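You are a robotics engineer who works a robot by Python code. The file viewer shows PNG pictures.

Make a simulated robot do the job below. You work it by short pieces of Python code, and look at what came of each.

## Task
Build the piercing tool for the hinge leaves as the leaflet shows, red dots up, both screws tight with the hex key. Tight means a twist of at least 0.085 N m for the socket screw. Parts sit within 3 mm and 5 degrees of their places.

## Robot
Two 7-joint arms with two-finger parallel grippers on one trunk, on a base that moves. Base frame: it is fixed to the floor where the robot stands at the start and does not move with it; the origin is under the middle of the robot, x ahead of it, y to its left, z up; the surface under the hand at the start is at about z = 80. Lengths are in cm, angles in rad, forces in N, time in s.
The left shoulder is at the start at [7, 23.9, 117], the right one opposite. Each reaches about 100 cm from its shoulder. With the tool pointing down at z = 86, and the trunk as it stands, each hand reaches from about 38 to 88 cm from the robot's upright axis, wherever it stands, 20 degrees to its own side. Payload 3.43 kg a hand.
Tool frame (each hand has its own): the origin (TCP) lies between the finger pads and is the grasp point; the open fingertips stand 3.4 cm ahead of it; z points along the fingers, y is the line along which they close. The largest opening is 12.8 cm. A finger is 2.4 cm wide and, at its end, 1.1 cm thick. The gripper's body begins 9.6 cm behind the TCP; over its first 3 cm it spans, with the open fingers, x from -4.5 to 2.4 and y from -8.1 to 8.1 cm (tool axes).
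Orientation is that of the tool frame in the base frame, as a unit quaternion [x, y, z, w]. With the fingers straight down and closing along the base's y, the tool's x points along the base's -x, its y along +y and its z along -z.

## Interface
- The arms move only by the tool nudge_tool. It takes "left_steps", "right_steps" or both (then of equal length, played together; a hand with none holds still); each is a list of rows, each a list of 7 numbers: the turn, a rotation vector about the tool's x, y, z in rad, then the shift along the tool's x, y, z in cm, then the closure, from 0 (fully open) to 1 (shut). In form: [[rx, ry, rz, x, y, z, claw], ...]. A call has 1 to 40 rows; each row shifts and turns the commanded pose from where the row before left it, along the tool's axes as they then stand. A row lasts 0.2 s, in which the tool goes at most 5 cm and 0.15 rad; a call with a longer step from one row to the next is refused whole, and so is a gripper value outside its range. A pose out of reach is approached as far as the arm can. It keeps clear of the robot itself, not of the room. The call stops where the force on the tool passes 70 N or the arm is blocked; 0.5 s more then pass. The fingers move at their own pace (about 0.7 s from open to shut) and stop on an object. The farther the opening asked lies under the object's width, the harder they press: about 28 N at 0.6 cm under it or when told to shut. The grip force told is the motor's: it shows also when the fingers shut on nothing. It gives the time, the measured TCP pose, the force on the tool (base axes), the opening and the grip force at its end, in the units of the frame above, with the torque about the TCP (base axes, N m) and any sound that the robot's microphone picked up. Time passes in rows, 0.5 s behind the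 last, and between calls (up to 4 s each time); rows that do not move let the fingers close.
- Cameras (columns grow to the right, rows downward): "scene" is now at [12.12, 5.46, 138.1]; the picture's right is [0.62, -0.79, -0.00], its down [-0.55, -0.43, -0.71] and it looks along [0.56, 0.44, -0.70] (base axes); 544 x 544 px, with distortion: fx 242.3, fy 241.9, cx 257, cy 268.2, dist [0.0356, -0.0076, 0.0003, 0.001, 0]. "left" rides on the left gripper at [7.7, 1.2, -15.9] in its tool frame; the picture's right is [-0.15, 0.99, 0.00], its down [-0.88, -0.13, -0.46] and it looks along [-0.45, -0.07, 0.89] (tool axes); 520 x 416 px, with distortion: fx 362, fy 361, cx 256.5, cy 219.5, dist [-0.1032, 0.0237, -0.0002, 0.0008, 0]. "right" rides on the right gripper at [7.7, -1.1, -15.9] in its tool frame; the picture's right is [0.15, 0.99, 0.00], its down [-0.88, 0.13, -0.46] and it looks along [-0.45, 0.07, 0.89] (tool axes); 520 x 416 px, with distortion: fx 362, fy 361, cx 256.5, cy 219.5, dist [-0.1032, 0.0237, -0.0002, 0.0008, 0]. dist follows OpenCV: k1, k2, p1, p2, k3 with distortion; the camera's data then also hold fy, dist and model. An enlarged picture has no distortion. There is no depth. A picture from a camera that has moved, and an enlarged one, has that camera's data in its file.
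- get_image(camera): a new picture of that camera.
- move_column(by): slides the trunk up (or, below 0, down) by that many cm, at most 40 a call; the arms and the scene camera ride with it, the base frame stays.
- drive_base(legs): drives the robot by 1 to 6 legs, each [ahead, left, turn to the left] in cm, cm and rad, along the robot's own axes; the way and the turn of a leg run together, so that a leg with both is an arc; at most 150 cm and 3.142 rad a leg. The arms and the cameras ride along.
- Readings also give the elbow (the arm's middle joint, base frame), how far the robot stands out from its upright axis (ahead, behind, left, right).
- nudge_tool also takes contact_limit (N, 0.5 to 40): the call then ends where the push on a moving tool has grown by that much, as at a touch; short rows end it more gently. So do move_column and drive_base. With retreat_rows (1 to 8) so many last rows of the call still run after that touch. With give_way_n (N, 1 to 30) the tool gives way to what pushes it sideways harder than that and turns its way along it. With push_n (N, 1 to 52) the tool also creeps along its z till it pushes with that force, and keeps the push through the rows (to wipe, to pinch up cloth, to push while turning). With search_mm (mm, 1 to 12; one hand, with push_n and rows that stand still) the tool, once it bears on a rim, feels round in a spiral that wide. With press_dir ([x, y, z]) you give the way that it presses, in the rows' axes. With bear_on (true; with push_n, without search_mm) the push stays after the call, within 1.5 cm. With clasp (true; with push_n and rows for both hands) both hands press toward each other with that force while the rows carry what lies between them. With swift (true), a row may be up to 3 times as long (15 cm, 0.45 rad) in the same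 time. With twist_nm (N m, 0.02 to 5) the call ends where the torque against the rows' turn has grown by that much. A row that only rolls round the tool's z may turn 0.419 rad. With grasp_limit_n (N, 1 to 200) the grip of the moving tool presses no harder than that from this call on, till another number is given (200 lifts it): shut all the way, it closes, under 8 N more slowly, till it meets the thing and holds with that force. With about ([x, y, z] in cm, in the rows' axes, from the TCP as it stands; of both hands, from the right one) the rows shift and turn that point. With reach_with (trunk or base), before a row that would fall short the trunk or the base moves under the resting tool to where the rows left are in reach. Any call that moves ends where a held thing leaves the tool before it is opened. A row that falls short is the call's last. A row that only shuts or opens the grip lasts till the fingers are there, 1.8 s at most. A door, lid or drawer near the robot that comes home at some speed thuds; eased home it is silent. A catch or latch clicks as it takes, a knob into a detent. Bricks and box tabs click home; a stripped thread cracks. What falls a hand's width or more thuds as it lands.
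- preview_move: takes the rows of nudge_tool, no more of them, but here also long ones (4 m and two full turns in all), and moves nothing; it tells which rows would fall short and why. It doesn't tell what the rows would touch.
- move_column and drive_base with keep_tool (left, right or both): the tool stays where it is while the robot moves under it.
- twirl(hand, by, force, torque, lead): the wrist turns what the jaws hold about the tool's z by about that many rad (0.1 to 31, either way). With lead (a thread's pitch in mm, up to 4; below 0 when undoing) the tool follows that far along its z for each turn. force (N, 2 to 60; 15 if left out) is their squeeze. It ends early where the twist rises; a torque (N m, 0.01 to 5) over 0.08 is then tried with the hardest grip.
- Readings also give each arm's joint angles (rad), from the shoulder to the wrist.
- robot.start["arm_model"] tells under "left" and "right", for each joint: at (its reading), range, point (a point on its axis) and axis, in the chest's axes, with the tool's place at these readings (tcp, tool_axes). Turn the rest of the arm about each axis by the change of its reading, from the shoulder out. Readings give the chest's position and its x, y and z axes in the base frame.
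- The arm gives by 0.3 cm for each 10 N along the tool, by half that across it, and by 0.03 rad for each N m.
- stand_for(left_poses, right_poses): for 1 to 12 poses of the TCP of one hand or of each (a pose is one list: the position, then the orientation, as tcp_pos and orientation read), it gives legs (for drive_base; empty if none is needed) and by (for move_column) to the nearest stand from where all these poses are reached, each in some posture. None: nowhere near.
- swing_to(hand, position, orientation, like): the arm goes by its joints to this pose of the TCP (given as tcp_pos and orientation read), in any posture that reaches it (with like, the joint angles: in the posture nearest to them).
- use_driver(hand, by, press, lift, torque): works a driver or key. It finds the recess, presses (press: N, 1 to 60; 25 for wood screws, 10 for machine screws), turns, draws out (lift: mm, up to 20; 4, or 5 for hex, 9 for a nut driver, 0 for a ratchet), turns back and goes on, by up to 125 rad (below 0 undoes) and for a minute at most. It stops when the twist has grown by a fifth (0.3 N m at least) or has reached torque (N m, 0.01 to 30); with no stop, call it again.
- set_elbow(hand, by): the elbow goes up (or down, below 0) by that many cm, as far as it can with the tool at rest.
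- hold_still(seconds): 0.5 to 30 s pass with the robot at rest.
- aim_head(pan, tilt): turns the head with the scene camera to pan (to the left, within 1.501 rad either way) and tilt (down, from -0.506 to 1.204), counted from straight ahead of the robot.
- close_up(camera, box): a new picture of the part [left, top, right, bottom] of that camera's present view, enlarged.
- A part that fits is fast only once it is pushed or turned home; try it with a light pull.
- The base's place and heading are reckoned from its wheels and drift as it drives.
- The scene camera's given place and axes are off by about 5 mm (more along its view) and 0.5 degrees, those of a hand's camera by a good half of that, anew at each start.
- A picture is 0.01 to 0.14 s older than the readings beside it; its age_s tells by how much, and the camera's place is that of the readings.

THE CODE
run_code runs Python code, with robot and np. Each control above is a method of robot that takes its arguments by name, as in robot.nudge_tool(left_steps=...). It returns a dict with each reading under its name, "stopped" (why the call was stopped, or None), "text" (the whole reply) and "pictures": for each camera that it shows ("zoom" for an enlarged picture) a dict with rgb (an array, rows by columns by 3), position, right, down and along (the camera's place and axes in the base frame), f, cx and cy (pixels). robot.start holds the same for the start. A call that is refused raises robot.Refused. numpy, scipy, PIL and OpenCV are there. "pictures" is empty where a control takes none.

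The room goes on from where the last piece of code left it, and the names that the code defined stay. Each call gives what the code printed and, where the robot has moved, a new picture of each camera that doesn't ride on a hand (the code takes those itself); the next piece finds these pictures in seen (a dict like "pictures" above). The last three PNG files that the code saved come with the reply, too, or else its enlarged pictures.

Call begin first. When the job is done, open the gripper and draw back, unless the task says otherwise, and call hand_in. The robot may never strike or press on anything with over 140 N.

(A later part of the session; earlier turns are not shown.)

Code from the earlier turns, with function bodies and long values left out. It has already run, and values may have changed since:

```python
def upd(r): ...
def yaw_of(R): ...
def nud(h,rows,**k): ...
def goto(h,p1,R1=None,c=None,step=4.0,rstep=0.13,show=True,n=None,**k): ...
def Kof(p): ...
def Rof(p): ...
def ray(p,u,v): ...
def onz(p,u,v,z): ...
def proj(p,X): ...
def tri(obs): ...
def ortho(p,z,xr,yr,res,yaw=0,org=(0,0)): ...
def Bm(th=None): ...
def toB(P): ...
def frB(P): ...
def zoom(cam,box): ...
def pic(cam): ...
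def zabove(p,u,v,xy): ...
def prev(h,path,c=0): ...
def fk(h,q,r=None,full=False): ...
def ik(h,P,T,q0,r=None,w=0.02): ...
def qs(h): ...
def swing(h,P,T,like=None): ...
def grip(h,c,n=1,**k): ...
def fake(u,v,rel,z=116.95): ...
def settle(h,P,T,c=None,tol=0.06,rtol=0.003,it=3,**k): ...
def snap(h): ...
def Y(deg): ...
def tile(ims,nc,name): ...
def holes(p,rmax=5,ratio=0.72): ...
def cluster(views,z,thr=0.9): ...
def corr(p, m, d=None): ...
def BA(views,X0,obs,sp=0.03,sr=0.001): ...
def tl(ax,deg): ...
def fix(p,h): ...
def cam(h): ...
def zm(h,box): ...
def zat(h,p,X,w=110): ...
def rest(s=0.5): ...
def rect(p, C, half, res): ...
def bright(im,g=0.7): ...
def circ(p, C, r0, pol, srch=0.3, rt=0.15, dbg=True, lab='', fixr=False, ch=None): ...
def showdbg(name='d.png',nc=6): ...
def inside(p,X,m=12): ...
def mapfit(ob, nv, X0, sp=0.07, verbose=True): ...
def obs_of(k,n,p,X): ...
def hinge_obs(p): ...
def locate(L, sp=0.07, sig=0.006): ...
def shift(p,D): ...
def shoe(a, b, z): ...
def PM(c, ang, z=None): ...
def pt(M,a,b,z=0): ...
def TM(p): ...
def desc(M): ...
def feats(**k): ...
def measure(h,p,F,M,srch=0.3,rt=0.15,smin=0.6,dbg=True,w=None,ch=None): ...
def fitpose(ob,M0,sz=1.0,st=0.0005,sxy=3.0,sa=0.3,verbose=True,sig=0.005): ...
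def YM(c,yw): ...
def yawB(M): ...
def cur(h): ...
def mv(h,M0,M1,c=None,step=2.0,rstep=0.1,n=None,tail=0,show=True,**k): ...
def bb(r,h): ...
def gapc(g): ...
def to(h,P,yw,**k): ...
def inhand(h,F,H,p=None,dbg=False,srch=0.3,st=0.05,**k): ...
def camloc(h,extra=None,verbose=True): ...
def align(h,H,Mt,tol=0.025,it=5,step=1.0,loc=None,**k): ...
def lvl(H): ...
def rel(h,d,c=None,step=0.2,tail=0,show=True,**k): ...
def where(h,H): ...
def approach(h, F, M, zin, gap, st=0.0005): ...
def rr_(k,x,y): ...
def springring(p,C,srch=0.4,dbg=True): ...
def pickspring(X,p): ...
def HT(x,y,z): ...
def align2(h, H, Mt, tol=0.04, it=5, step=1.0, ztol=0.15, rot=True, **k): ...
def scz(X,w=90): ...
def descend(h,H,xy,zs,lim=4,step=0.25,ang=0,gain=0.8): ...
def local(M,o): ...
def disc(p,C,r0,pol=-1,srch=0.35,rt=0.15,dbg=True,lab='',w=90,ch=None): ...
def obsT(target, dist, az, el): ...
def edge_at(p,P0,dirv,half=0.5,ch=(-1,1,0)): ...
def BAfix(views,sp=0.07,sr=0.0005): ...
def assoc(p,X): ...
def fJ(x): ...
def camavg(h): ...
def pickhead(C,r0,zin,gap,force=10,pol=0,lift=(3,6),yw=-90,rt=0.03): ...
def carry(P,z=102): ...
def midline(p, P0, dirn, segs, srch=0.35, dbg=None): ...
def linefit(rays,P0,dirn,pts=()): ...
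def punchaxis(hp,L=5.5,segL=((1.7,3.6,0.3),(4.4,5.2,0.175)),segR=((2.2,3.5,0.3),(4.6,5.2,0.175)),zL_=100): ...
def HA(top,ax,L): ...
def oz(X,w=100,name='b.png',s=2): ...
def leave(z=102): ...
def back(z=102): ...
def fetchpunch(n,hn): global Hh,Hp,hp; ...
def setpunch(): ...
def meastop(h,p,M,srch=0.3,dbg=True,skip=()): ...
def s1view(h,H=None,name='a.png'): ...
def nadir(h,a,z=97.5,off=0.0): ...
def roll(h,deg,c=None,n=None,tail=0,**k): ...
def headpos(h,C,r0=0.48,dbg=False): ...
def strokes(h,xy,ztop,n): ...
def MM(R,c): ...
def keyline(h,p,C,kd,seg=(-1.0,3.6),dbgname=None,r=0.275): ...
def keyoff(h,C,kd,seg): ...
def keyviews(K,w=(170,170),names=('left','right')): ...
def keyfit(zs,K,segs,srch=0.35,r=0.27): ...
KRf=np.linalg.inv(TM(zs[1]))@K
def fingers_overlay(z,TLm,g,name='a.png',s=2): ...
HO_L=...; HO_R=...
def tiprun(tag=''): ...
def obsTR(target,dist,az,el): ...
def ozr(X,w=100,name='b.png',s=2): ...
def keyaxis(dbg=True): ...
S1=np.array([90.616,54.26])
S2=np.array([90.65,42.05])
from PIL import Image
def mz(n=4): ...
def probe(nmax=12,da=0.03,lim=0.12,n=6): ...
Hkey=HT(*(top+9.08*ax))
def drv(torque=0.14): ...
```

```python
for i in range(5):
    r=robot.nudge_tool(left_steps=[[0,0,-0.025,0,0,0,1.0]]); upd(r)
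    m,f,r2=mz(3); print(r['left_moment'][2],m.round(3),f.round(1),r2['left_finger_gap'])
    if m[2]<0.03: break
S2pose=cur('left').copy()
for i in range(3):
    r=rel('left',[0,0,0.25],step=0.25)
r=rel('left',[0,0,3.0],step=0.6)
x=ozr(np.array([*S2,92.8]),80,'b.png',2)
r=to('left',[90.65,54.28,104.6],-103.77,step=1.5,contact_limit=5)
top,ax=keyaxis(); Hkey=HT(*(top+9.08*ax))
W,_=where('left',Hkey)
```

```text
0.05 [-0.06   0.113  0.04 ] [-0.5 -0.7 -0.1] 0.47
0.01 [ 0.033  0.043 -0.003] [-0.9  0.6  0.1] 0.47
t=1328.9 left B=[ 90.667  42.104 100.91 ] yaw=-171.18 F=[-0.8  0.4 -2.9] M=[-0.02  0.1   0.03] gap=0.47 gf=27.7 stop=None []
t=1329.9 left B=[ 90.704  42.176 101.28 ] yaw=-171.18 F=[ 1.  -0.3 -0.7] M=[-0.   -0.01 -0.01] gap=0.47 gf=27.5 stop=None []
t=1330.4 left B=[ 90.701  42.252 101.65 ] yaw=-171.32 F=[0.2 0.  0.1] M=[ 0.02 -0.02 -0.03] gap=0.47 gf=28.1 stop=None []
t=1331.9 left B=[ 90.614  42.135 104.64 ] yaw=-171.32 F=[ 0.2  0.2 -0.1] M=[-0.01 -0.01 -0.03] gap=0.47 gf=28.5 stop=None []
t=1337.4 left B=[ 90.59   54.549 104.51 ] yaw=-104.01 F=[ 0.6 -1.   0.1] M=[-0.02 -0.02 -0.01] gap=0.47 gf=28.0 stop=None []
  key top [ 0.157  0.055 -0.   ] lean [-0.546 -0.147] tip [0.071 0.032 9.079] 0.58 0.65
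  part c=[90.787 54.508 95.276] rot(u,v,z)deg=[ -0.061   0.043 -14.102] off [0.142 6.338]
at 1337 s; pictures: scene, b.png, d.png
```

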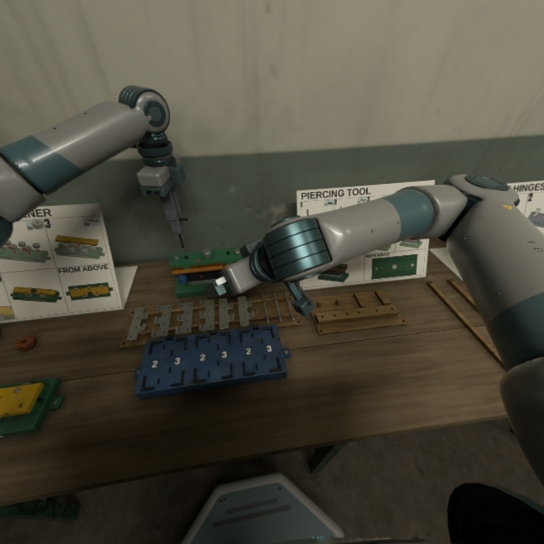

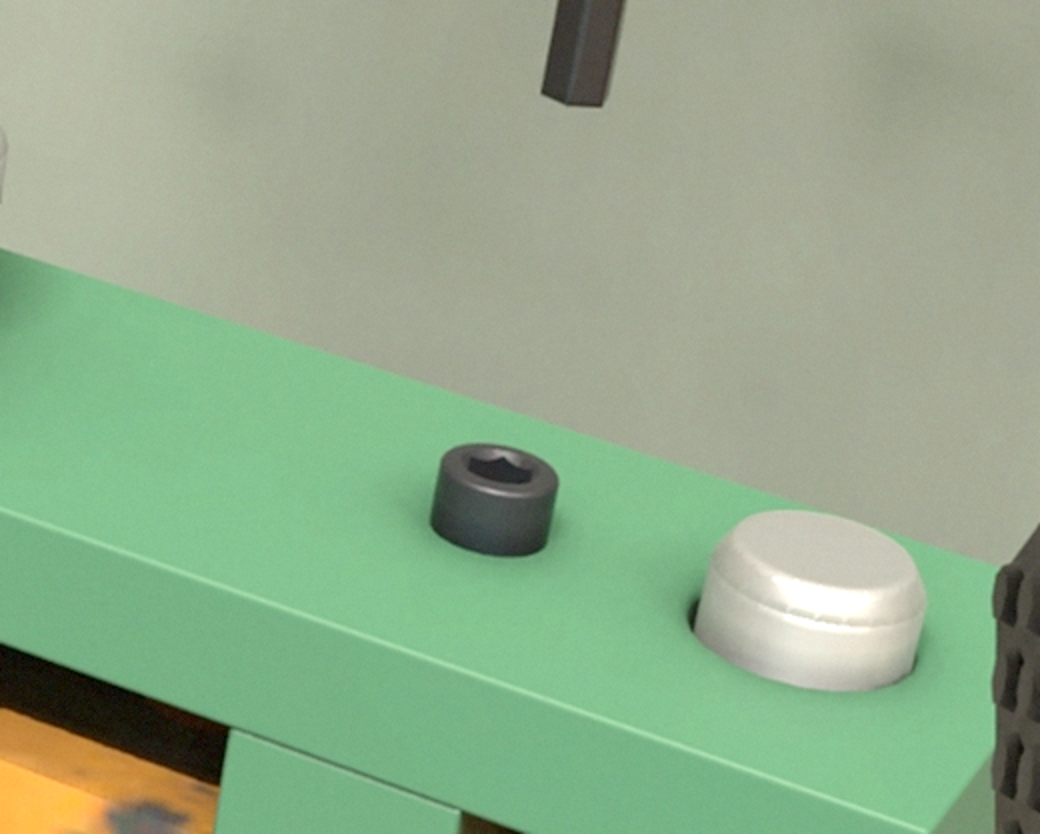

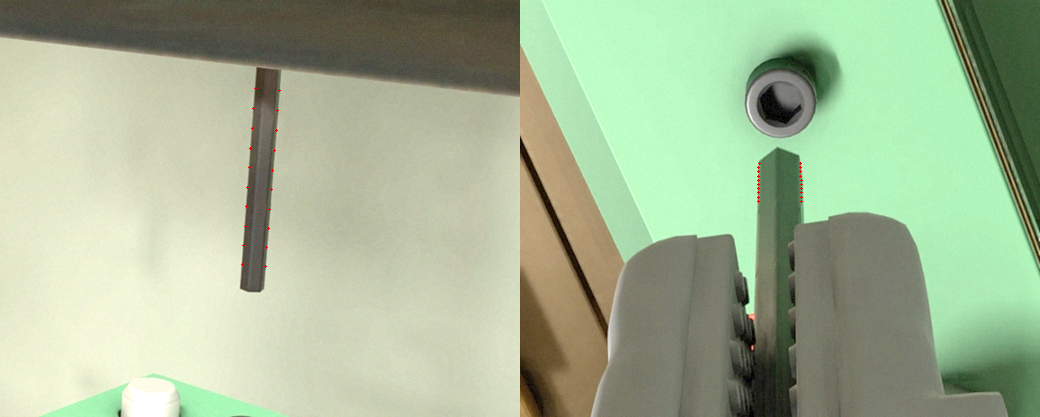

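```python
align2('left',Hkey,PM([90.64,54.28,92.55],np.radians(-11)),tol=0.05,it=5,contact_limit=3,step=0.6)
W,p=where('left',Hkey)
z=zat('left',p,frB(np.array([*S1,92.3])),w=50)
Image.fromarray(bright(z['rgb']) if True else z['rgb']).resize((1040,834)).save('a.png')
x=ozr(np.array([*S1,92.4]),50,'b.png',2)
```

```text
err [-0.148 -0.228 -2.726] deg [ 0.051 -0.055  3.102]
  err [-0.057  0.013 -0.071] deg [-0.037  0.125 -0.194]
  err [ 0.012 -0.034 -0.059] deg [-0.079  0.216 -0.401]
  part c=[90.628 54.313 92.608] rot(u,v,z)deg=[  0.118  -0.197 -10.599] off [-0.017  6.143]
at 1340 s; pictures: scene, a.png, b.png
```

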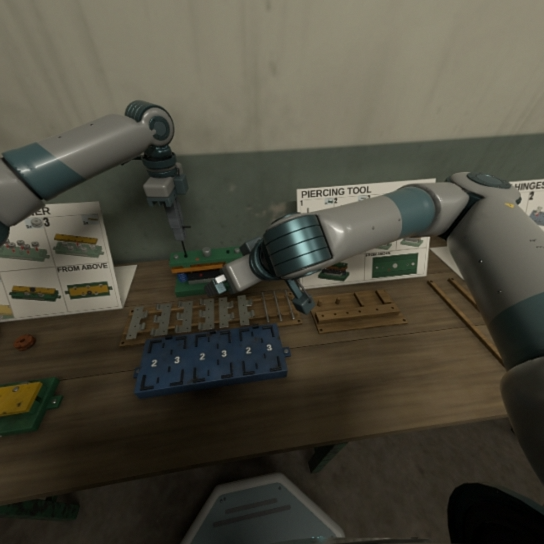

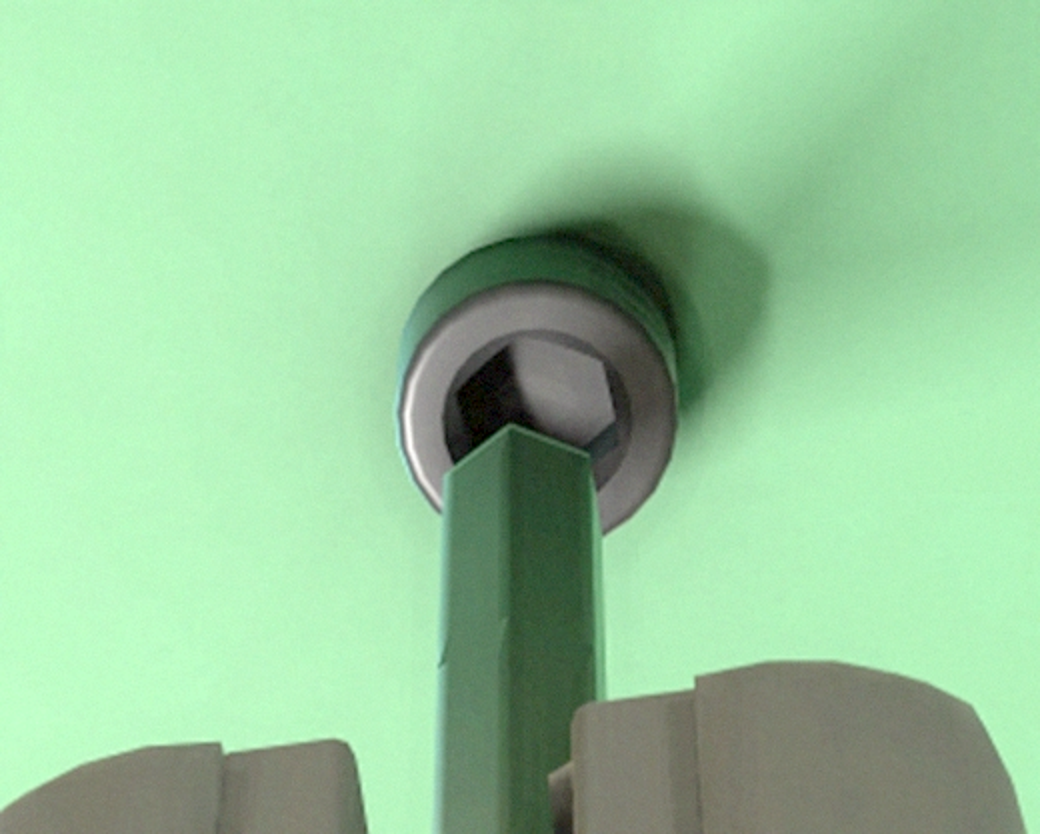

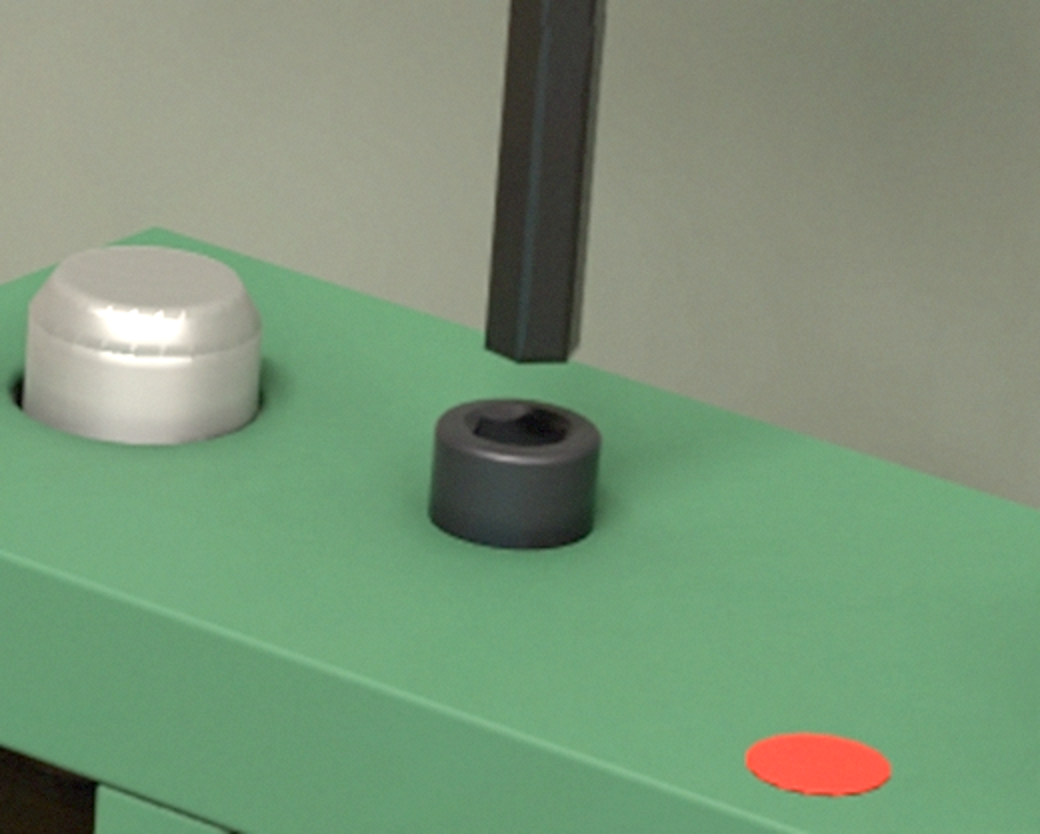

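```python
r=robot.nudge_tool(left_steps=[[0,0,-0.03,0.12,0.05,0,1.0],[0,0,0,0,0,0,1.0]]); upd(r)
W,p=where('left',Hkey)
r=rel('left',[0,0,-0.85],step=0.08,contact_limit=2.5)
x=ozr(np.array([*S1,92.4]),50,'b.png',2)
```

```text
part c=[90.64  54.357 92.563] rot(u,v,z)deg=[ 0.026 -0.075 -9.274] off [-0.005  6.187]
t=1343.1 left B=[ 90.636  54.329 101.12 ] yaw=-99.22 F=[-0.4  0.8 -0.7] M=[ 0.1  -0.01  0.  ] gap=0.47 gf=28.6 stop=stopped in row 10 (left hand): the force on the tool changed by as much as was asked; the commanded pose now lies on the row's line, as far along as the tool got []
at 1343 s; pictures: scene, b.png
```

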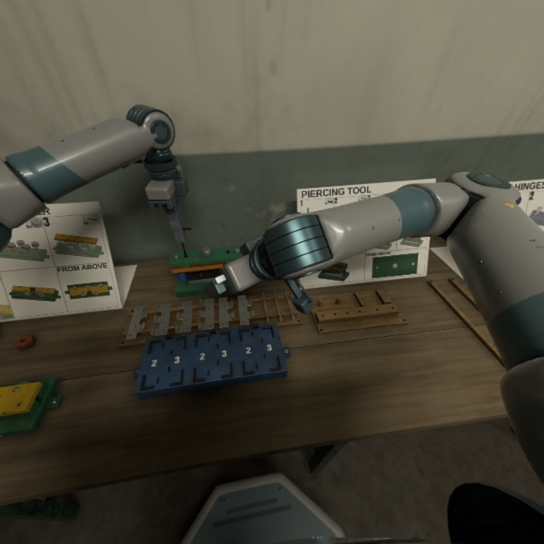

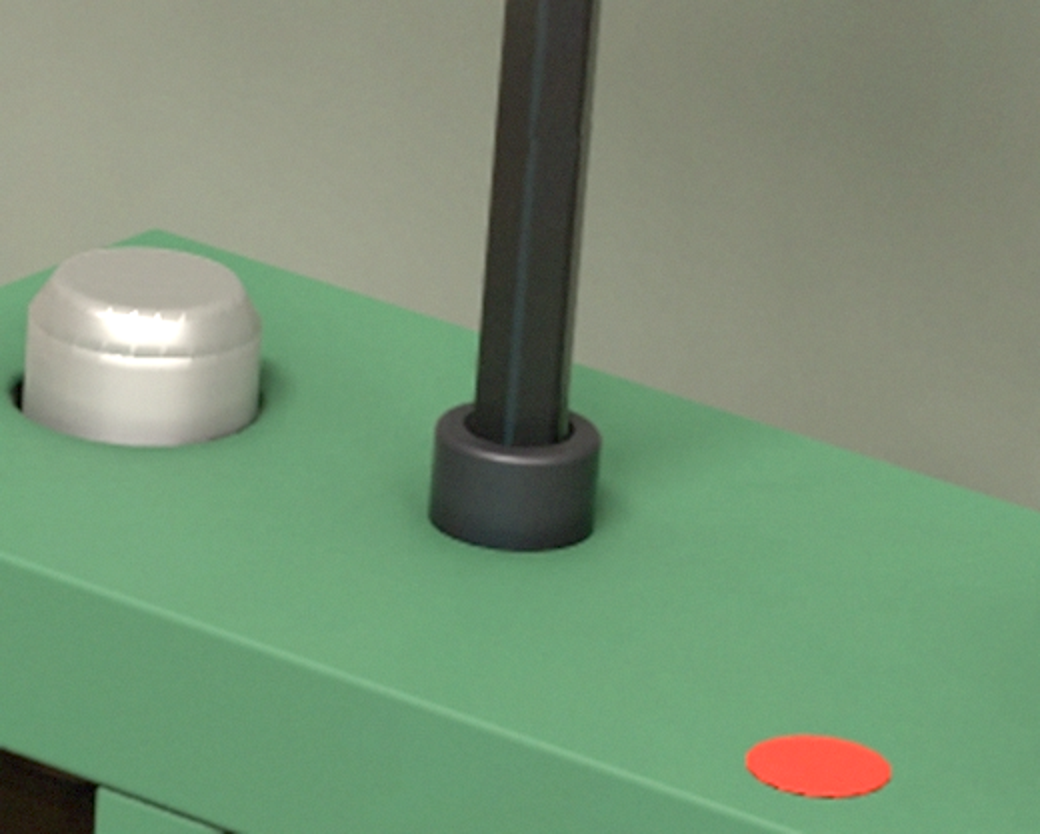

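```python
r=rel('left',[0,0,-0.3],step=0.06,contact_limit=4)
tot=probe(nmax=7,da=0.035,lim=0.125,n=5)
```

```text
t=1344.4 left B=[ 90.54   54.301 100.92 ] yaw=-99.14 F=[1.9 3.1 1.5] M=[ 0.14 -0.16  0.02] gap=0.47 gf=27.6 stop=None []
0.035 first -0.04 M [ 0.12  -0.124  0.016] F [1.4 1.1 1. ] j7 -0.81 gap 0.47 []
0.07 first 0.01 M [ 0.17  -0.11   0.014] F [1.9 2.  0.8] j7 -0.845 gap 0.47 []
0.105 first 0.08 M [ 0.186 -0.054  0.116] F [ 1.7  2.6 -1.8] j7 -0.881 gap 0.47 []
0.14 first 0.21 M [ 0.124 -0.09   0.154] F [0.9 2.5 0.4] j7 -0.915 gap 0.48 []
at 1357 s; pictures: scene
```

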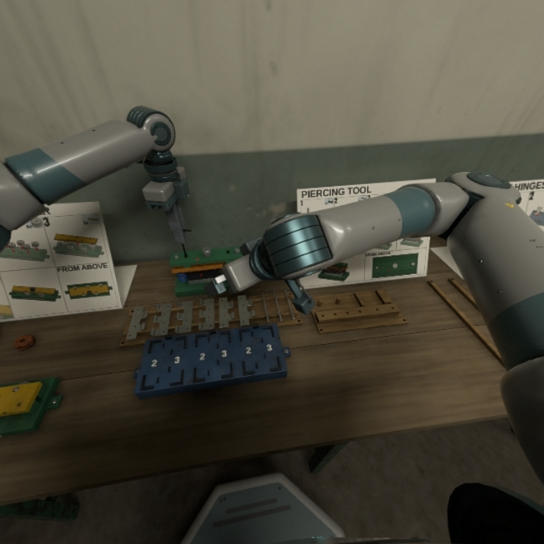

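```python
for i in range(5):
    r=robot.nudge_tool(left_steps=[[0,0,-0.025,0,0,0,1.0]]); upd(r)
    m,f,r2=mz(3); print(r['left_moment'][2],m.round(3),f.round(1),r2['left_finger_gap'])
    if m[2]<0.03: break
for i in range(3):
    r=rel('left',[0,0,0.25],step=0.25)
r=rel('left',[0,0,5.0],step=0.8)
np.set_printoptions(precision=3,suppress=True)
for n in ['HO_R','HO_L','Tr','RLR','KR','KRf','qHO','Tgrasp','Rpick','TOR']:
    print(n); print(globals()[n])
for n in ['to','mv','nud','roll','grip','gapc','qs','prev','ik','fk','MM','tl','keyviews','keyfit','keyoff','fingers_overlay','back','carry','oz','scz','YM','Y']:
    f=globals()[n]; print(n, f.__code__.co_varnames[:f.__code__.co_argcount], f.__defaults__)
print(cur('right'),cur('left'),qs('left'),qs('right'))
```

```text
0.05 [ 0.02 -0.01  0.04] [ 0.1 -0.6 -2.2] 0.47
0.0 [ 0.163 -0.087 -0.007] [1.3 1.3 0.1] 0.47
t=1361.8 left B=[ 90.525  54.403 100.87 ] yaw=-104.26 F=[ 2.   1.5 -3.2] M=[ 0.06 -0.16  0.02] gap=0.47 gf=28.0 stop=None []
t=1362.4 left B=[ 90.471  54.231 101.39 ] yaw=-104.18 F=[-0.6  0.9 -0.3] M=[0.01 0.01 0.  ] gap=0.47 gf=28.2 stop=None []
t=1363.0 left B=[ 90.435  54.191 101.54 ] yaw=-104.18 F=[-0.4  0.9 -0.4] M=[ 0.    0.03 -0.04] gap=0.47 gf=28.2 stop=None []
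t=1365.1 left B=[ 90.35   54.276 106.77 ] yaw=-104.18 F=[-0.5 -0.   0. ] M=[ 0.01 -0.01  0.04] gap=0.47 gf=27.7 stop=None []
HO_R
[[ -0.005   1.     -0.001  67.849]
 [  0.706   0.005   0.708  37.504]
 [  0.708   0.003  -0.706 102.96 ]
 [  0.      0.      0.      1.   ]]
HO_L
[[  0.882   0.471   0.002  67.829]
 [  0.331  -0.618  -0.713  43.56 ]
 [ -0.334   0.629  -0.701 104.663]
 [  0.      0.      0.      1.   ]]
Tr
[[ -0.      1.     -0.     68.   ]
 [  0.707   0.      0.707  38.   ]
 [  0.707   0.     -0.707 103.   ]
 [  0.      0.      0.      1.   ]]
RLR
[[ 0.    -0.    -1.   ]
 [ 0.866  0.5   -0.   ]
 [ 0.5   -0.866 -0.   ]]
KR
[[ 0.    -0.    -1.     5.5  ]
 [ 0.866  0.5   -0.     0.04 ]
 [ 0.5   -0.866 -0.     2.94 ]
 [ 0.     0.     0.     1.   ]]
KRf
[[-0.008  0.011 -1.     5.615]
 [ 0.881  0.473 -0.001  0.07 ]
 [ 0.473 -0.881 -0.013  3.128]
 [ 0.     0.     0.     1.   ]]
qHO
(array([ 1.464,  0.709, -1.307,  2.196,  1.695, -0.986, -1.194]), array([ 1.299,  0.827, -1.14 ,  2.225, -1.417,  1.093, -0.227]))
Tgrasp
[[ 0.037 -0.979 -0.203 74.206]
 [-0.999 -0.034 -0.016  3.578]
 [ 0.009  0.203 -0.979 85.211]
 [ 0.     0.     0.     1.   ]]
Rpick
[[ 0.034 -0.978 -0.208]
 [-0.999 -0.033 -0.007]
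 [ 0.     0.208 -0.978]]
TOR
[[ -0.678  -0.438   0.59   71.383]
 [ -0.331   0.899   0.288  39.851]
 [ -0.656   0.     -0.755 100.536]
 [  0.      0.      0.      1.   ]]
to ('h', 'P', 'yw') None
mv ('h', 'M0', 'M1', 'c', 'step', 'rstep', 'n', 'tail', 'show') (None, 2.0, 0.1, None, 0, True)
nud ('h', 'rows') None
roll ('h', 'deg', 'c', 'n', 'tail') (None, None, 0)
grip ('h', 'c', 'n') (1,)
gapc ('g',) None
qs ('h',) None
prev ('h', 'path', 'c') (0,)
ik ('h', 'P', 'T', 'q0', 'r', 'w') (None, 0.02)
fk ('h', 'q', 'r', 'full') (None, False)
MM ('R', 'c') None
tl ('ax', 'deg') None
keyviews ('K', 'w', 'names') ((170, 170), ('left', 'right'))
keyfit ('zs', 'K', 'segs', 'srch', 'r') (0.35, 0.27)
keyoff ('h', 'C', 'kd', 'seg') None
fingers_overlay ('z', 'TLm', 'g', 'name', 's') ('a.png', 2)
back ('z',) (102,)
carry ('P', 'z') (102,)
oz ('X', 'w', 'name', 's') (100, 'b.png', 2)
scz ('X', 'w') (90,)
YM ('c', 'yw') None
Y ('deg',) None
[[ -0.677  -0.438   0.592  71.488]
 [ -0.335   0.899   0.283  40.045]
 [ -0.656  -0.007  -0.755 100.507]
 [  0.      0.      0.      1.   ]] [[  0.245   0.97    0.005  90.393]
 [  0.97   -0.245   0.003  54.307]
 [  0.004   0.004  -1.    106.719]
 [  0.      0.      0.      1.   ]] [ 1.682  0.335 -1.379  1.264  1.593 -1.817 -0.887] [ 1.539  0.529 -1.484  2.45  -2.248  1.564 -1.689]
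at 1365 s; pictures: scene
```

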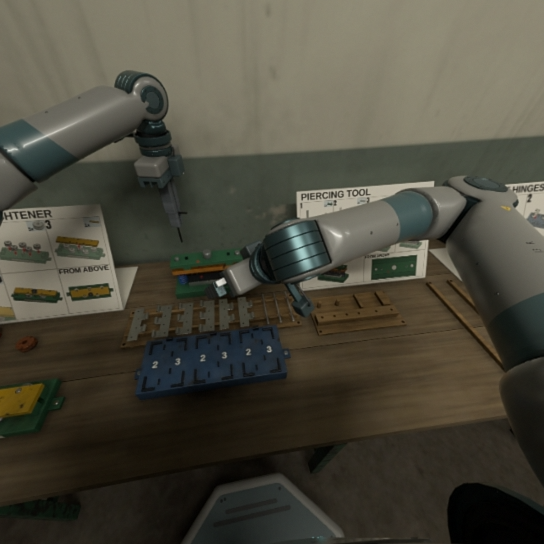

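```python
KL=np.linalg.inv(HO_L)@HO_R@KRf; print(KL)
PRE_R=HO_R@HT(0,0,-8)
M0=cur('right')
from scipy.spatial.transform import Rotation as Rot
print(np.degrees(np.linalg.norm(Rot.from_matrix(M0[:3,:3].T@PRE_R[:3,:3]).as_rotvec())))
# check path
q=qs('right')
rv=Rot.from_matrix(M0[:3,:3].T@PRE_R[:3,:3]).as_rotvec()
for s in np.linspace(0,1,6):
    R=M0[:3,:3]@Rot.from_rotvec(rv*s).as_matrix(); P=M0[:3,3]*(1-s)+PRE_R[:3,3]*s
    print(round(s,1),'z',R[:,2].round(2),'cam',(P+R@[7.7,-1.1,-15.9]).round(1),'tips',(P+R@[0,6.4,3.4]).round(1),(P+R@[0,-6.4,3.4]).round(1))
r=grip('right',gapc(3.0),4)
r=mv('right',cur('right'),PRE_R,step=1.0,rstep=0.08)
print(qs('right'))
```

```text
[[ 1.     0.004  0.001  0.066]
 [-0.004  1.     0.004 -0.008]
 [-0.001 -0.004  1.    -0.134]
 [ 0.     0.     0.     1.   ]]
152.91636819619436
0.0 z [ 0.59  0.28 -0.76] cam [ 57.4  32.  107.5] tips [70.7 46.8 97.9] [76.3 35.3 98. ]
0.2 z [ 0.91  0.21 -0.37] cam [ 53.8  33.5 100.8] tips [ 72.4  45.4 101. ] [ 75.3  32.9 100.8]
0.4 z [1.   0.01 0.09] cam [54.9 36.6 94.6] tips [ 73.3  43.1 105. ] [ 73.6  30.5 103.1]
0.6 z [ 0.84 -0.26  0.49] cam [60.1 40.  91.1] tips [ 72.7  40.2 109.2] [ 71.6  28.2 104.9]
0.8 z [ 0.47 -0.52  0.71] cam [67.7 42.3 91.7] tips [ 70.8  37.  112.9] [ 69.5  26.4 105.9]
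1.0 z [ 0.   -0.71  0.71] cam [75.5 42.4 96.6] tips [ 67.8  33.9 115.5] [ 67.9  24.9 106.5]
t=1366.4 right B=[ 71.539  40.085 100.53 ] yaw=25.92 F=[-1.  -0.5 -0.7] M=[ 0.02 -0.04  0.03] gap=3.0 gf=0.0 stop=None []
t=1367.4 right B=[ 71.357  39.715 100.74 ] yaw=22.30 F=[ 0.8 -0.3 -0.3] M=[-0.01 -0.01  0.  ] gap=3.0 gf=0.0 stop=None []
[ 1.511  0.511 -1.517  2.522 -2.431  1.658 -1.585]
at 1367 s; pictures: scene
```

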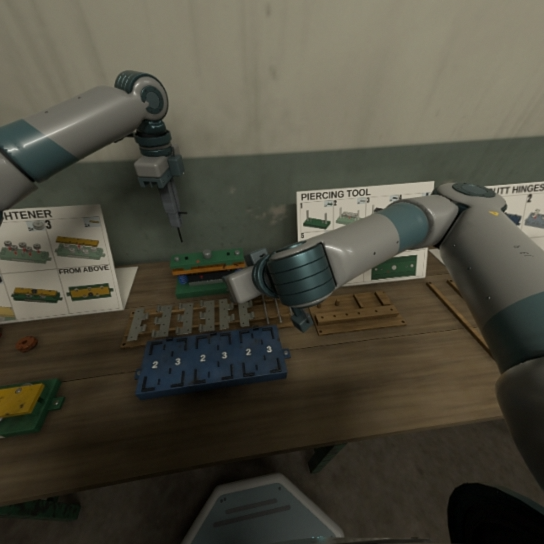

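```python
print(HT(0,0,0)); print(r['stopped']); print(r['text'].split('\n')[-3:])
def TT(x,y,z):
    M=np.eye(4); M[:3,3]=[x,y,z]; return M
PRE_R=HO_R@TT(0,0,-8); print(PRE_R)
def showpath(h,M0,M1,n=6):
    rv=Rot.from_matrix(M0[:3,:3].T@M1[:3,:3]).as_rotvec(); print('angle',np.degrees(np.linalg.norm(rv)))
    for s in np.linspace(0,1,n):
        R=M0[:3,:3]@Rot.from_rotvec(rv*s).as_matrix(); P=M0[:3,3]*(1-s)+M1[:3,3]*s
        print(round(s,1),'P',P.round(1),'z',R[:,2].round(2),'cam',(P+R@[7.7,0,-15.9]).round(1),'z9',(P+R@[0,0,9.1]).round(1))
def rowsfor(h,M0,M1,n,c):
    rv=Rot.from_matrix(M0[:3,:3].T@M1[:3,:3]).as_rotvec(); rows=[]; A=M0
    for s in np.linspace(0,1,n+1)[1:]:
        B=np.eye(4); B[:3,:3]=M0[:3,:3]@Rot.from_rotvec(rv*s).as_matrix(); B[:3,3]=M0[:3,3]*(1-s)+M1[:3,3]*s
        D=np.linalg.inv(A)@B; rows.append([*map(float,Rot.from_matrix(D[:3,:3]).as_rotvec()),*map(float,D[:3,3]),float(c)]); A=B
    return rows
showpath('right',cur('right'),PRE_R)
pv=robot.preview_move(right_steps=rowsfor('right',cur('right'),PRE_R,30,gapc(3.0))); print(pv['text'])
showpath('left',cur('left'),HO_L)
pv=robot.preview_move(left_steps=rowsfor('left',cur('left'),HO_L,30,1.0)); print(pv['text'])
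```

```text
[[ 0.  1.  0.  0.]
 [ 1. -0.  0.  0.]
 [ 0.  0. -1.  0.]
 [ 0.  0.  0.  1.]]
None
['chest position: [4.01, 47.56, 116.96]', 'chest axes: [[0.934, 0.3572, -0.0046], [-0.3572, 0.934, 0.0001], [0.0044, 0.0015, 1.0]]', 'head pan, tilt: [-0.15, 0.75]']
[[ -0.005   1.     -0.001  67.86 ]
 [  0.706   0.005   0.708  31.836]
 [  0.708   0.003  -0.706 108.606]
 [  0.      0.      0.      1.   ]]
angle 135.13666260196015
0.0 P [ 71.3  39.7 100.8] z [ 0.69  0.28 -0.67] cam [ 55.6  33.3 105.7] z9 [77.6 42.2 94.8]
0.2 P [ 70.6  38.1 102.4] z [ 0.54  0.25 -0.8 ] cam [ 55.6  34.9 111. ] z9 [75.6 40.4 95.1]
0.4 P [ 69.9  36.6 103.9] z [ 0.36  0.3  -0.89] cam [ 57.5  35.1 116.4] z9 [73.2 39.2 95.9]
0.6 P [ 69.2  35.  105.5] z [ 0.18  0.4  -0.9 ] cam [ 60.8  33.7 120.9] z9 [70.9 38.7 97.3]
0.8 P [ 68.6  33.4 107.1] z [ 0.05  0.55 -0.83] cam [ 64.5  30.5 124. ] z9 [69.  38.4 99.5]
1.0 P [ 67.9  31.8 108.6] z [-0.    0.71 -0.71] cam [ 67.8  26.  125.3] z9 [ 67.8  38.3 102.2]
every row is in reach
angle 65.00972325204073
0.0 P [ 90.4  54.3 106.7] z [ 0.  0. -1.] cam [ 92.2  61.7 122.6] z9 [90.5 54.3 97.6]
0.2 P [ 85.9  52.2 106.3] z [ 0.06 -0.15 -0.99] cam [ 88.   61.6 121.1] z9 [86.4 50.8 97.3]
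0.4 P [ 81.4  50.  105.9] z [ 0.09 -0.31 -0.95] cam [ 84.2  61.1 119.3] z9 [82.2 47.2 97.3]
0.6 P [ 76.9  47.9 105.5] z [ 0.08 -0.46 -0.88] cam [ 80.8  60.3 117.4] z9 [77.6 43.7 97.4]
0.8 P [ 72.4  45.7 105.1] z [ 0.06 -0.6  -0.8 ] cam [ 77.6  59.1 115.3] z9 [72.9 40.3 97.8]
1.0 P [ 67.8  43.6 104.7] z [ 0.   -0.71 -0.7 ] cam [ 74.6  57.4 113.2] z9 [67.8 37.1 98.3]
every row is in reach
at 1367 s; pictures: scene
```

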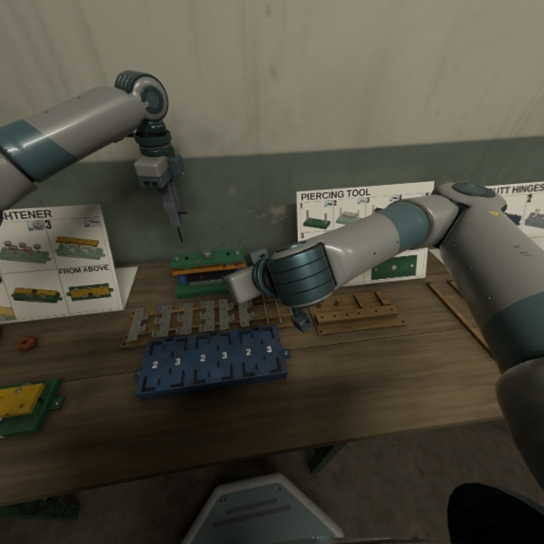

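```python
r=mv('right',cur('right'),PRE_R,step=1.0,rstep=0.08)
print(qs('right')); print(np.linalg.inv(PRE_R)@cur('right'))
D=np.linalg.inv(PRE_R)@cur('right')
if np.linalg.norm(D[:3,3])<2 and np.linalg.norm(Rot.from_matrix(D[:3,:3]).as_rotvec())<0.2:
    r=mv('right',cur('right'),PRE_R,step=0.5,rstep=0.05)
    r=mv('left',cur('left'),HO_L,step=1.2,rstep=0.06,contact_limit=6)
    print(np.linalg.inv(HO_L)@cur('left'))
    pl=cam('left'); pr=cam('right')
    Image.fromarray(np.hstack([bright(pl['rgb']),bright(pr['rgb'])])).save('a.png')
```

```text
t=1374.8 right B=[ 67.955  31.87  108.65 ] yaw=-89.92 F=[-0.4  1.  -0.2] M=[-0.03 -0.02  0.  ] gap=3.0 gf=0.0 stop=None []
[ 1.255  0.895 -0.885  2.194 -1.253  1.281 -0.297]
[[ 1.     0.002  0.002  0.013]
 [-0.002  1.     0.003  0.124]
 [-0.002 -0.003  1.    -0.186]
 [ 0.     0.     0.     1.   ]]
t=1375.5 right B=[ 67.956  31.987 108.57 ] yaw=-89.80 F=[0.5 0.6 0.7] M=[-0.02  0.01  0.  ] gap=3.0 gf=0.1 stop=None []
t=1386.1 left B=[ 67.792  43.685 104.44 ] yaw=-142.45 F=[-0.4 -0.7  0.4] M=[0.   0.   0.01] gap=0.47 gf=27.5 stop=None []
[[ 1.     0.006 -0.003  0.065]
 [-0.006  1.    -0.001 -0.193]
 [ 0.003  0.001  1.    -0.015]
 [ 0.     0.     0.     1.   ]]
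at 1386 s; pictures: scene, a.png
```

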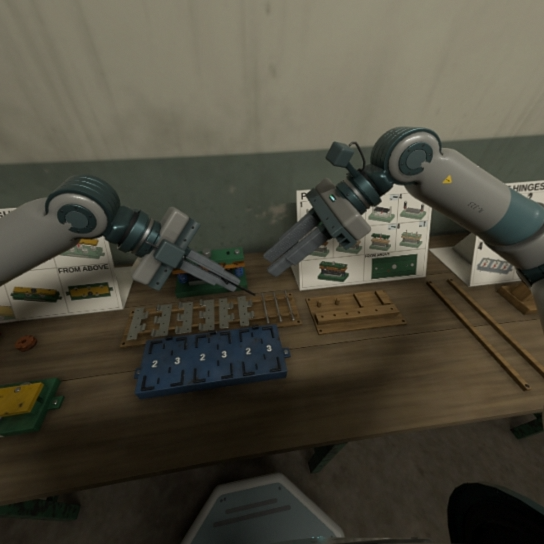

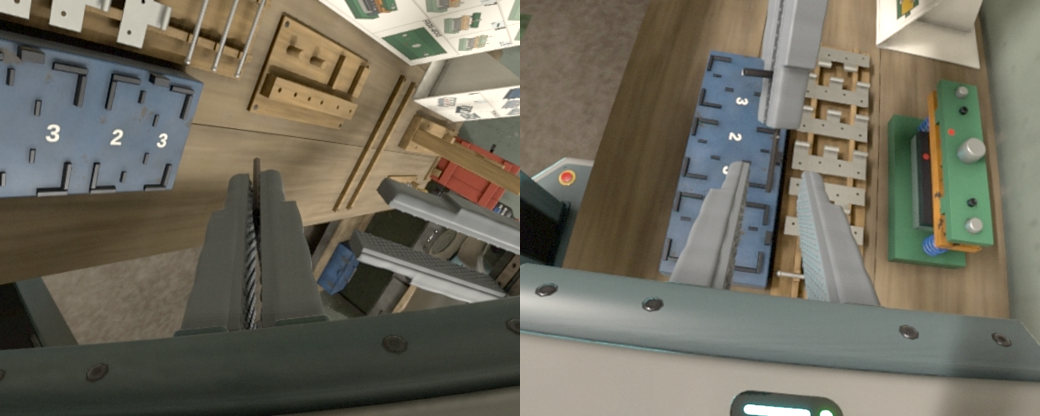

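```python
r=mv('left',cur('left'),HO_L,step=0.3,rstep=0.03)
TRt=cur('left')@KL@np.linalg.inv(KRf)
r=mv('right',cur('right'),TRt@TT(0,0,-2.0),step=0.6,rstep=0.03,contact_limit=3)
K=cur('left')@KL
def hoview(w=130):
    K=cur('left')@KL
    pl=cam('left'); pr=cam('right')
    X=frB((K@[0,0,5.5,1])[:3])
    a=zat('left',pl,X,w=w); b=zat('right',pr,X,w=w)
    Image.fromarray(np.hstack([bright(a['rgb']),bright(b['rgb'])])).resize((1560,626)).save('a.png')
    print(np.linalg.inv(cur('right'))@K)
hoview()
```

```text
t=1386.8 left B=[ 67.797  43.47  104.51 ] yaw=-142.64 F=[ 0.8  0.7 -0.4] M=[ 0.03 -0.01  0.02] gap=0.47 gf=27.9 stop=None []
t=1389.7 right B=[ 67.907  35.998 104.09 ] yaw=-89.56 F=[-0.1  1.4  0.6] M=[-0.    0.02  0.02] gap=3.0 gf=0.0 stop=None []
[[-0.001  0.011 -1.     5.732]
 [ 0.882  0.471  0.004  0.107]
 [ 0.471 -0.882 -0.01   5.018]
 [ 0.     0.     0.     1.   ]]
at 1390 s; pictures: scene, a.png
```

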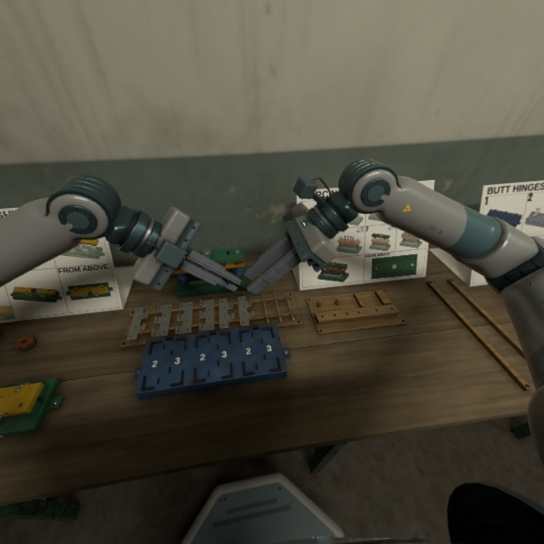

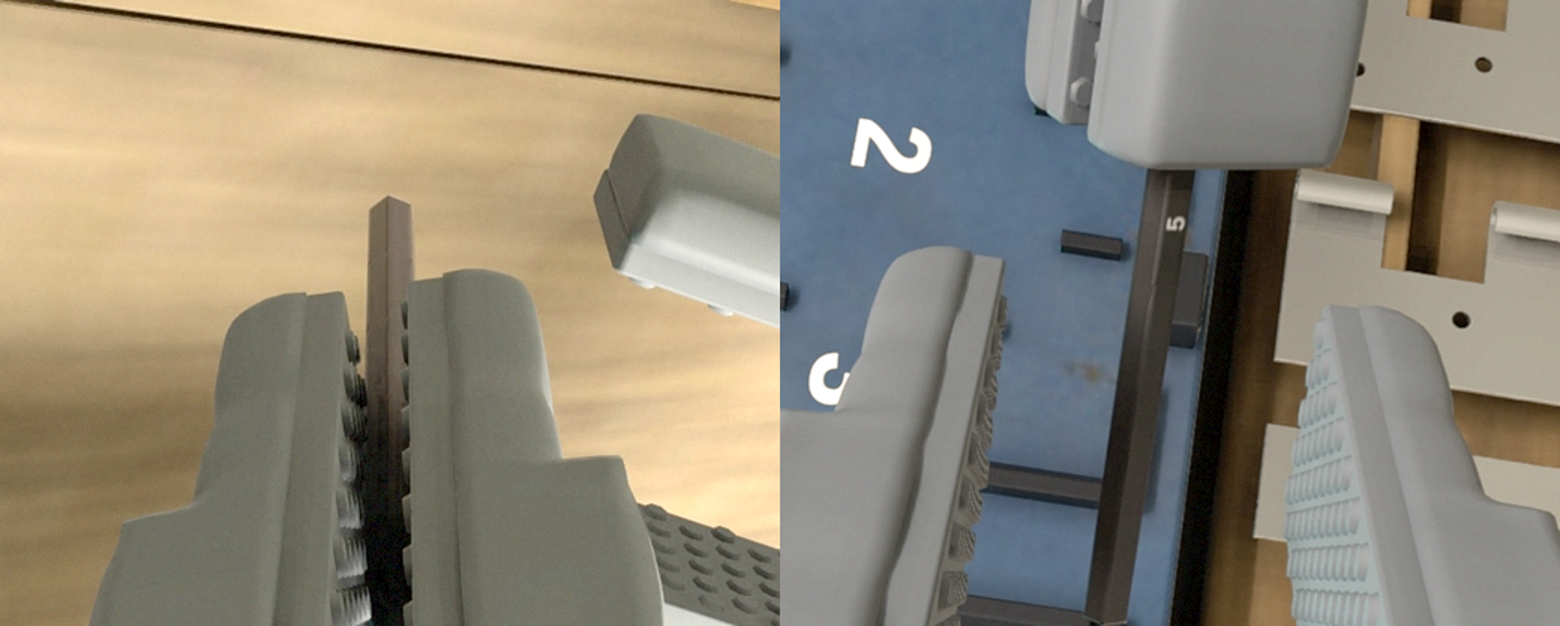

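```python
r=nud('right',[[0,0,0,0.05,0.0,0.42,gapc(3.0)]]*5,contact_limit=3)
hoview()
pl=cam('left'); pr=cam('right')
K=cur('left')@KL
zl=zat('left',pl,frB((K@[0,0,6,1])[:3]),w=110); zr=zat('right',pr,frB((K@[0,0,6,1])[:3]),w=110)
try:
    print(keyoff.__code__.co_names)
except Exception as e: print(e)
scz(np.array([67.85,39.5,100.7]),70)
```

```text
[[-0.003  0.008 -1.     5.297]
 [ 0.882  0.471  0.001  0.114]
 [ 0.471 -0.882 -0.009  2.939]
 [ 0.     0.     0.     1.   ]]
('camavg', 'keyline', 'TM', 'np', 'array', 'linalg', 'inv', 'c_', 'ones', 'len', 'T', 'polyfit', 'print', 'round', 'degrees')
at 1391 s; pictures: scene, a.png
```

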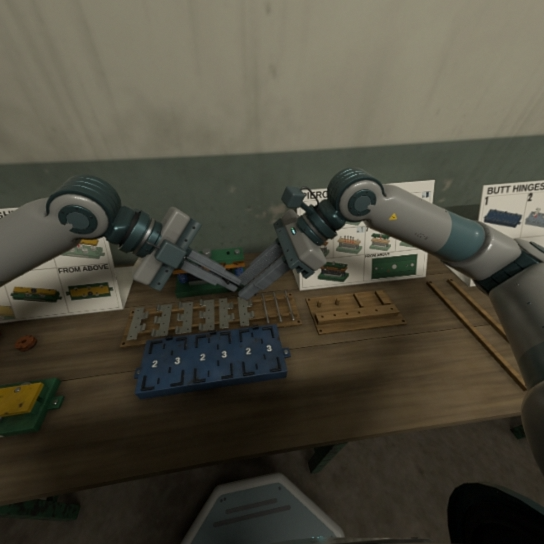

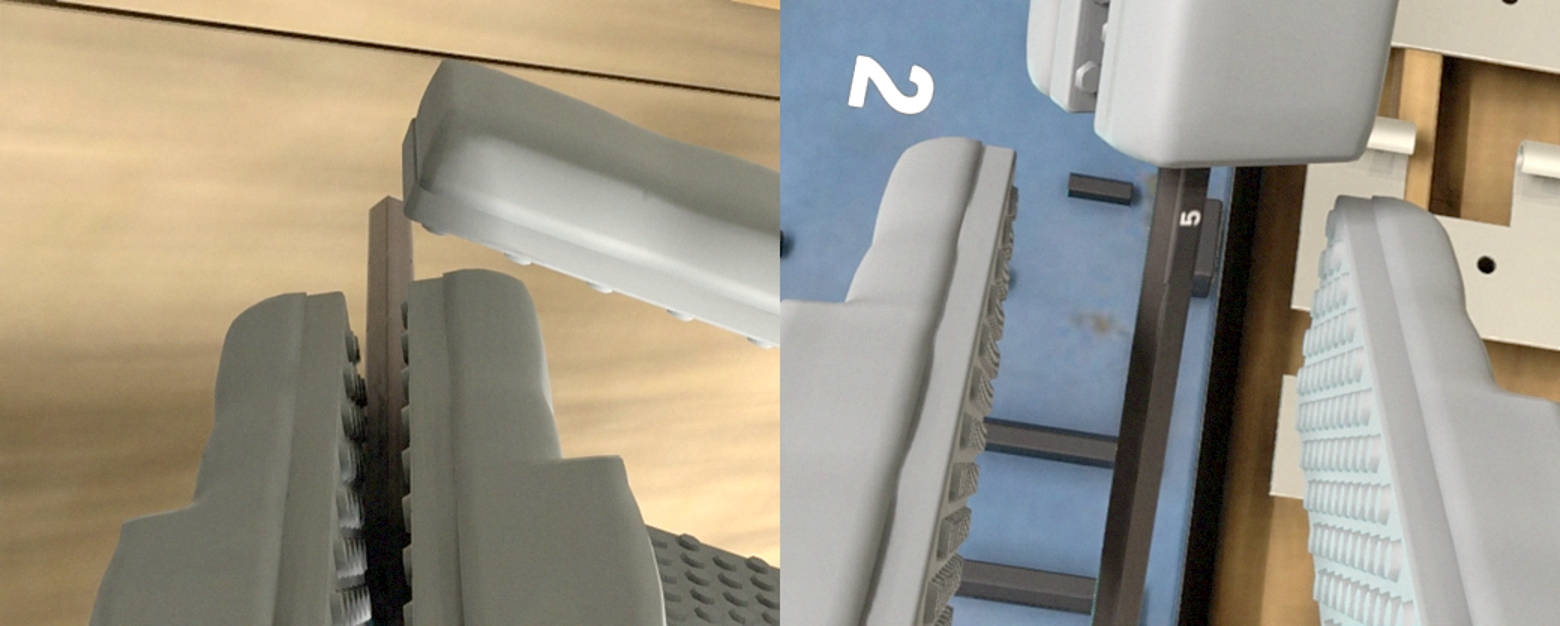

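```python
r=nud('right',[[0,0,0,-0.2,0.1,0.05,gapc(3.0)],[0,0,0,0,0,0,gapc(3.0)]])
print(np.linalg.inv(cur('right'))@cur('left')@KL)
r=grip('right',gapc(1.2),3)
hoview()
```

```text
[[-0.     0.009 -1.     5.604]
 [ 0.881  0.473  0.004  0.089]
 [ 0.473 -0.881 -0.008  2.894]
 [ 0.     0.     0.     1.   ]]
t=1393.6 right B=[ 67.931  37.719 102.69 ] yaw=-89.47 F=[-0.  -0.1 -0.3] M=[-0.   -0.03  0.02] gap=1.2 gf=0.1 stop=None []
[[-0.006  0.008 -1.     5.463]
 [ 0.883  0.47  -0.002  0.053]
 [ 0.47  -0.883 -0.01   2.941]
 [ 0.     0.     0.     1.   ]]
at 1394 s; pictures: scene, a.png
```

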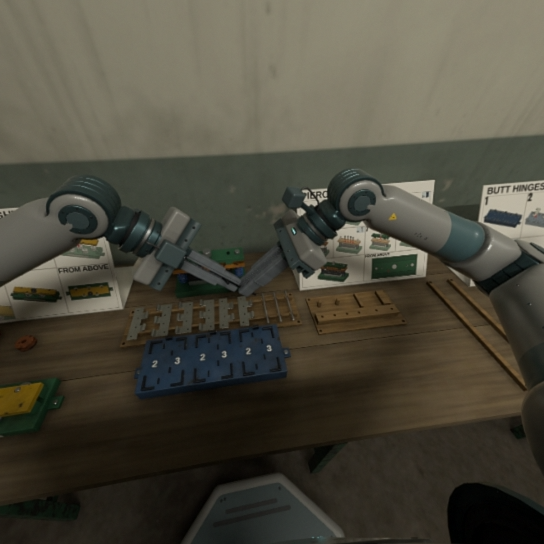

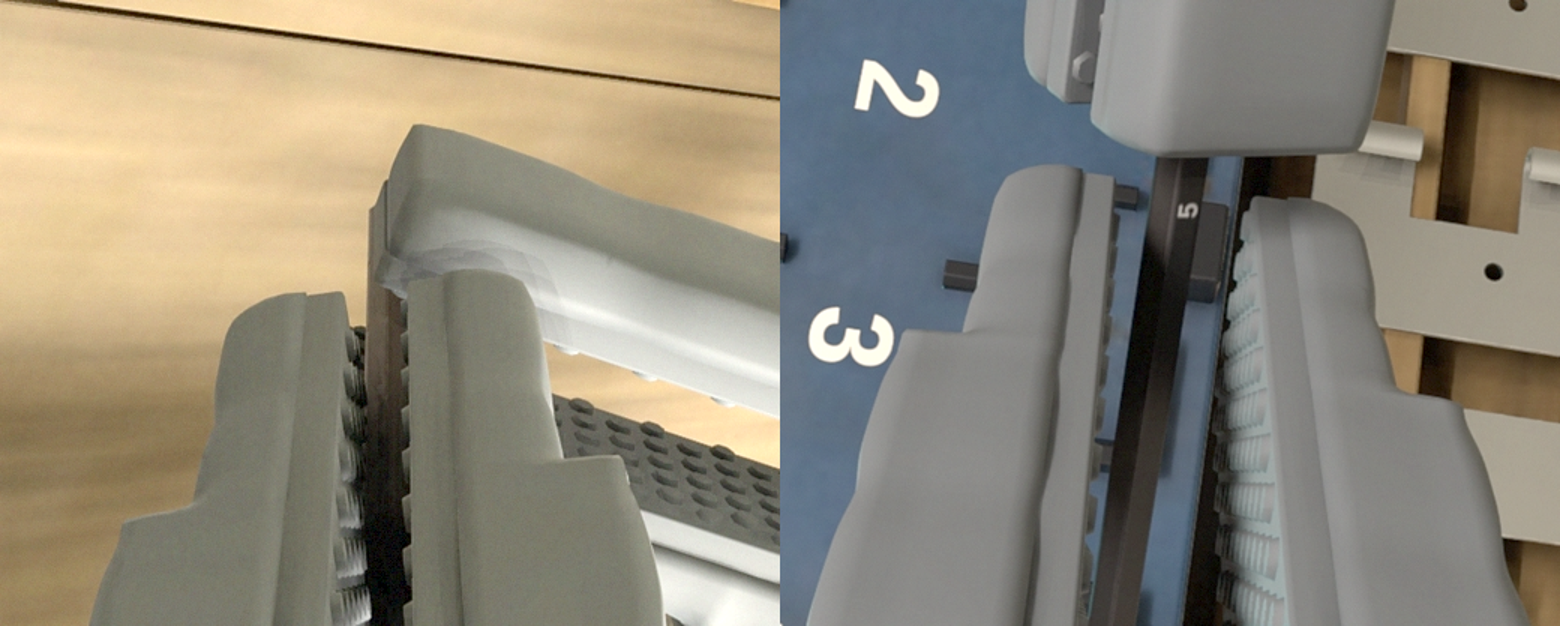

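```python
r=grip('right',1.0,6)
print(r['left_wrist_force'],r['left_moment'],r['left_finger_gap'],r['right_finger_gap'],r['right_gripper_force'])
hoview()
KR2=np.linalg.inv(cur('right'))@cur('left')@KL
```

```text
t=1395.2 right B=[ 67.896  37.71  102.69 ] yaw=-89.26 F=[-1.8  0.1  0.5] M=[-0.01 -0.02  0.09] gap=0.44 gf=27.3 stop=None []
[3.0, 1.2, -0.4] [0.02, -0.02, 0.06] 0.47 0.44 27.3
[[-0.006  0.007 -1.     5.504]
 [ 0.884  0.468 -0.002  0.125]
 [ 0.468 -0.884 -0.009  2.908]
 [ 0.     0.     0.     1.   ]]
at 1395 s; pictures: scene, a.png
```

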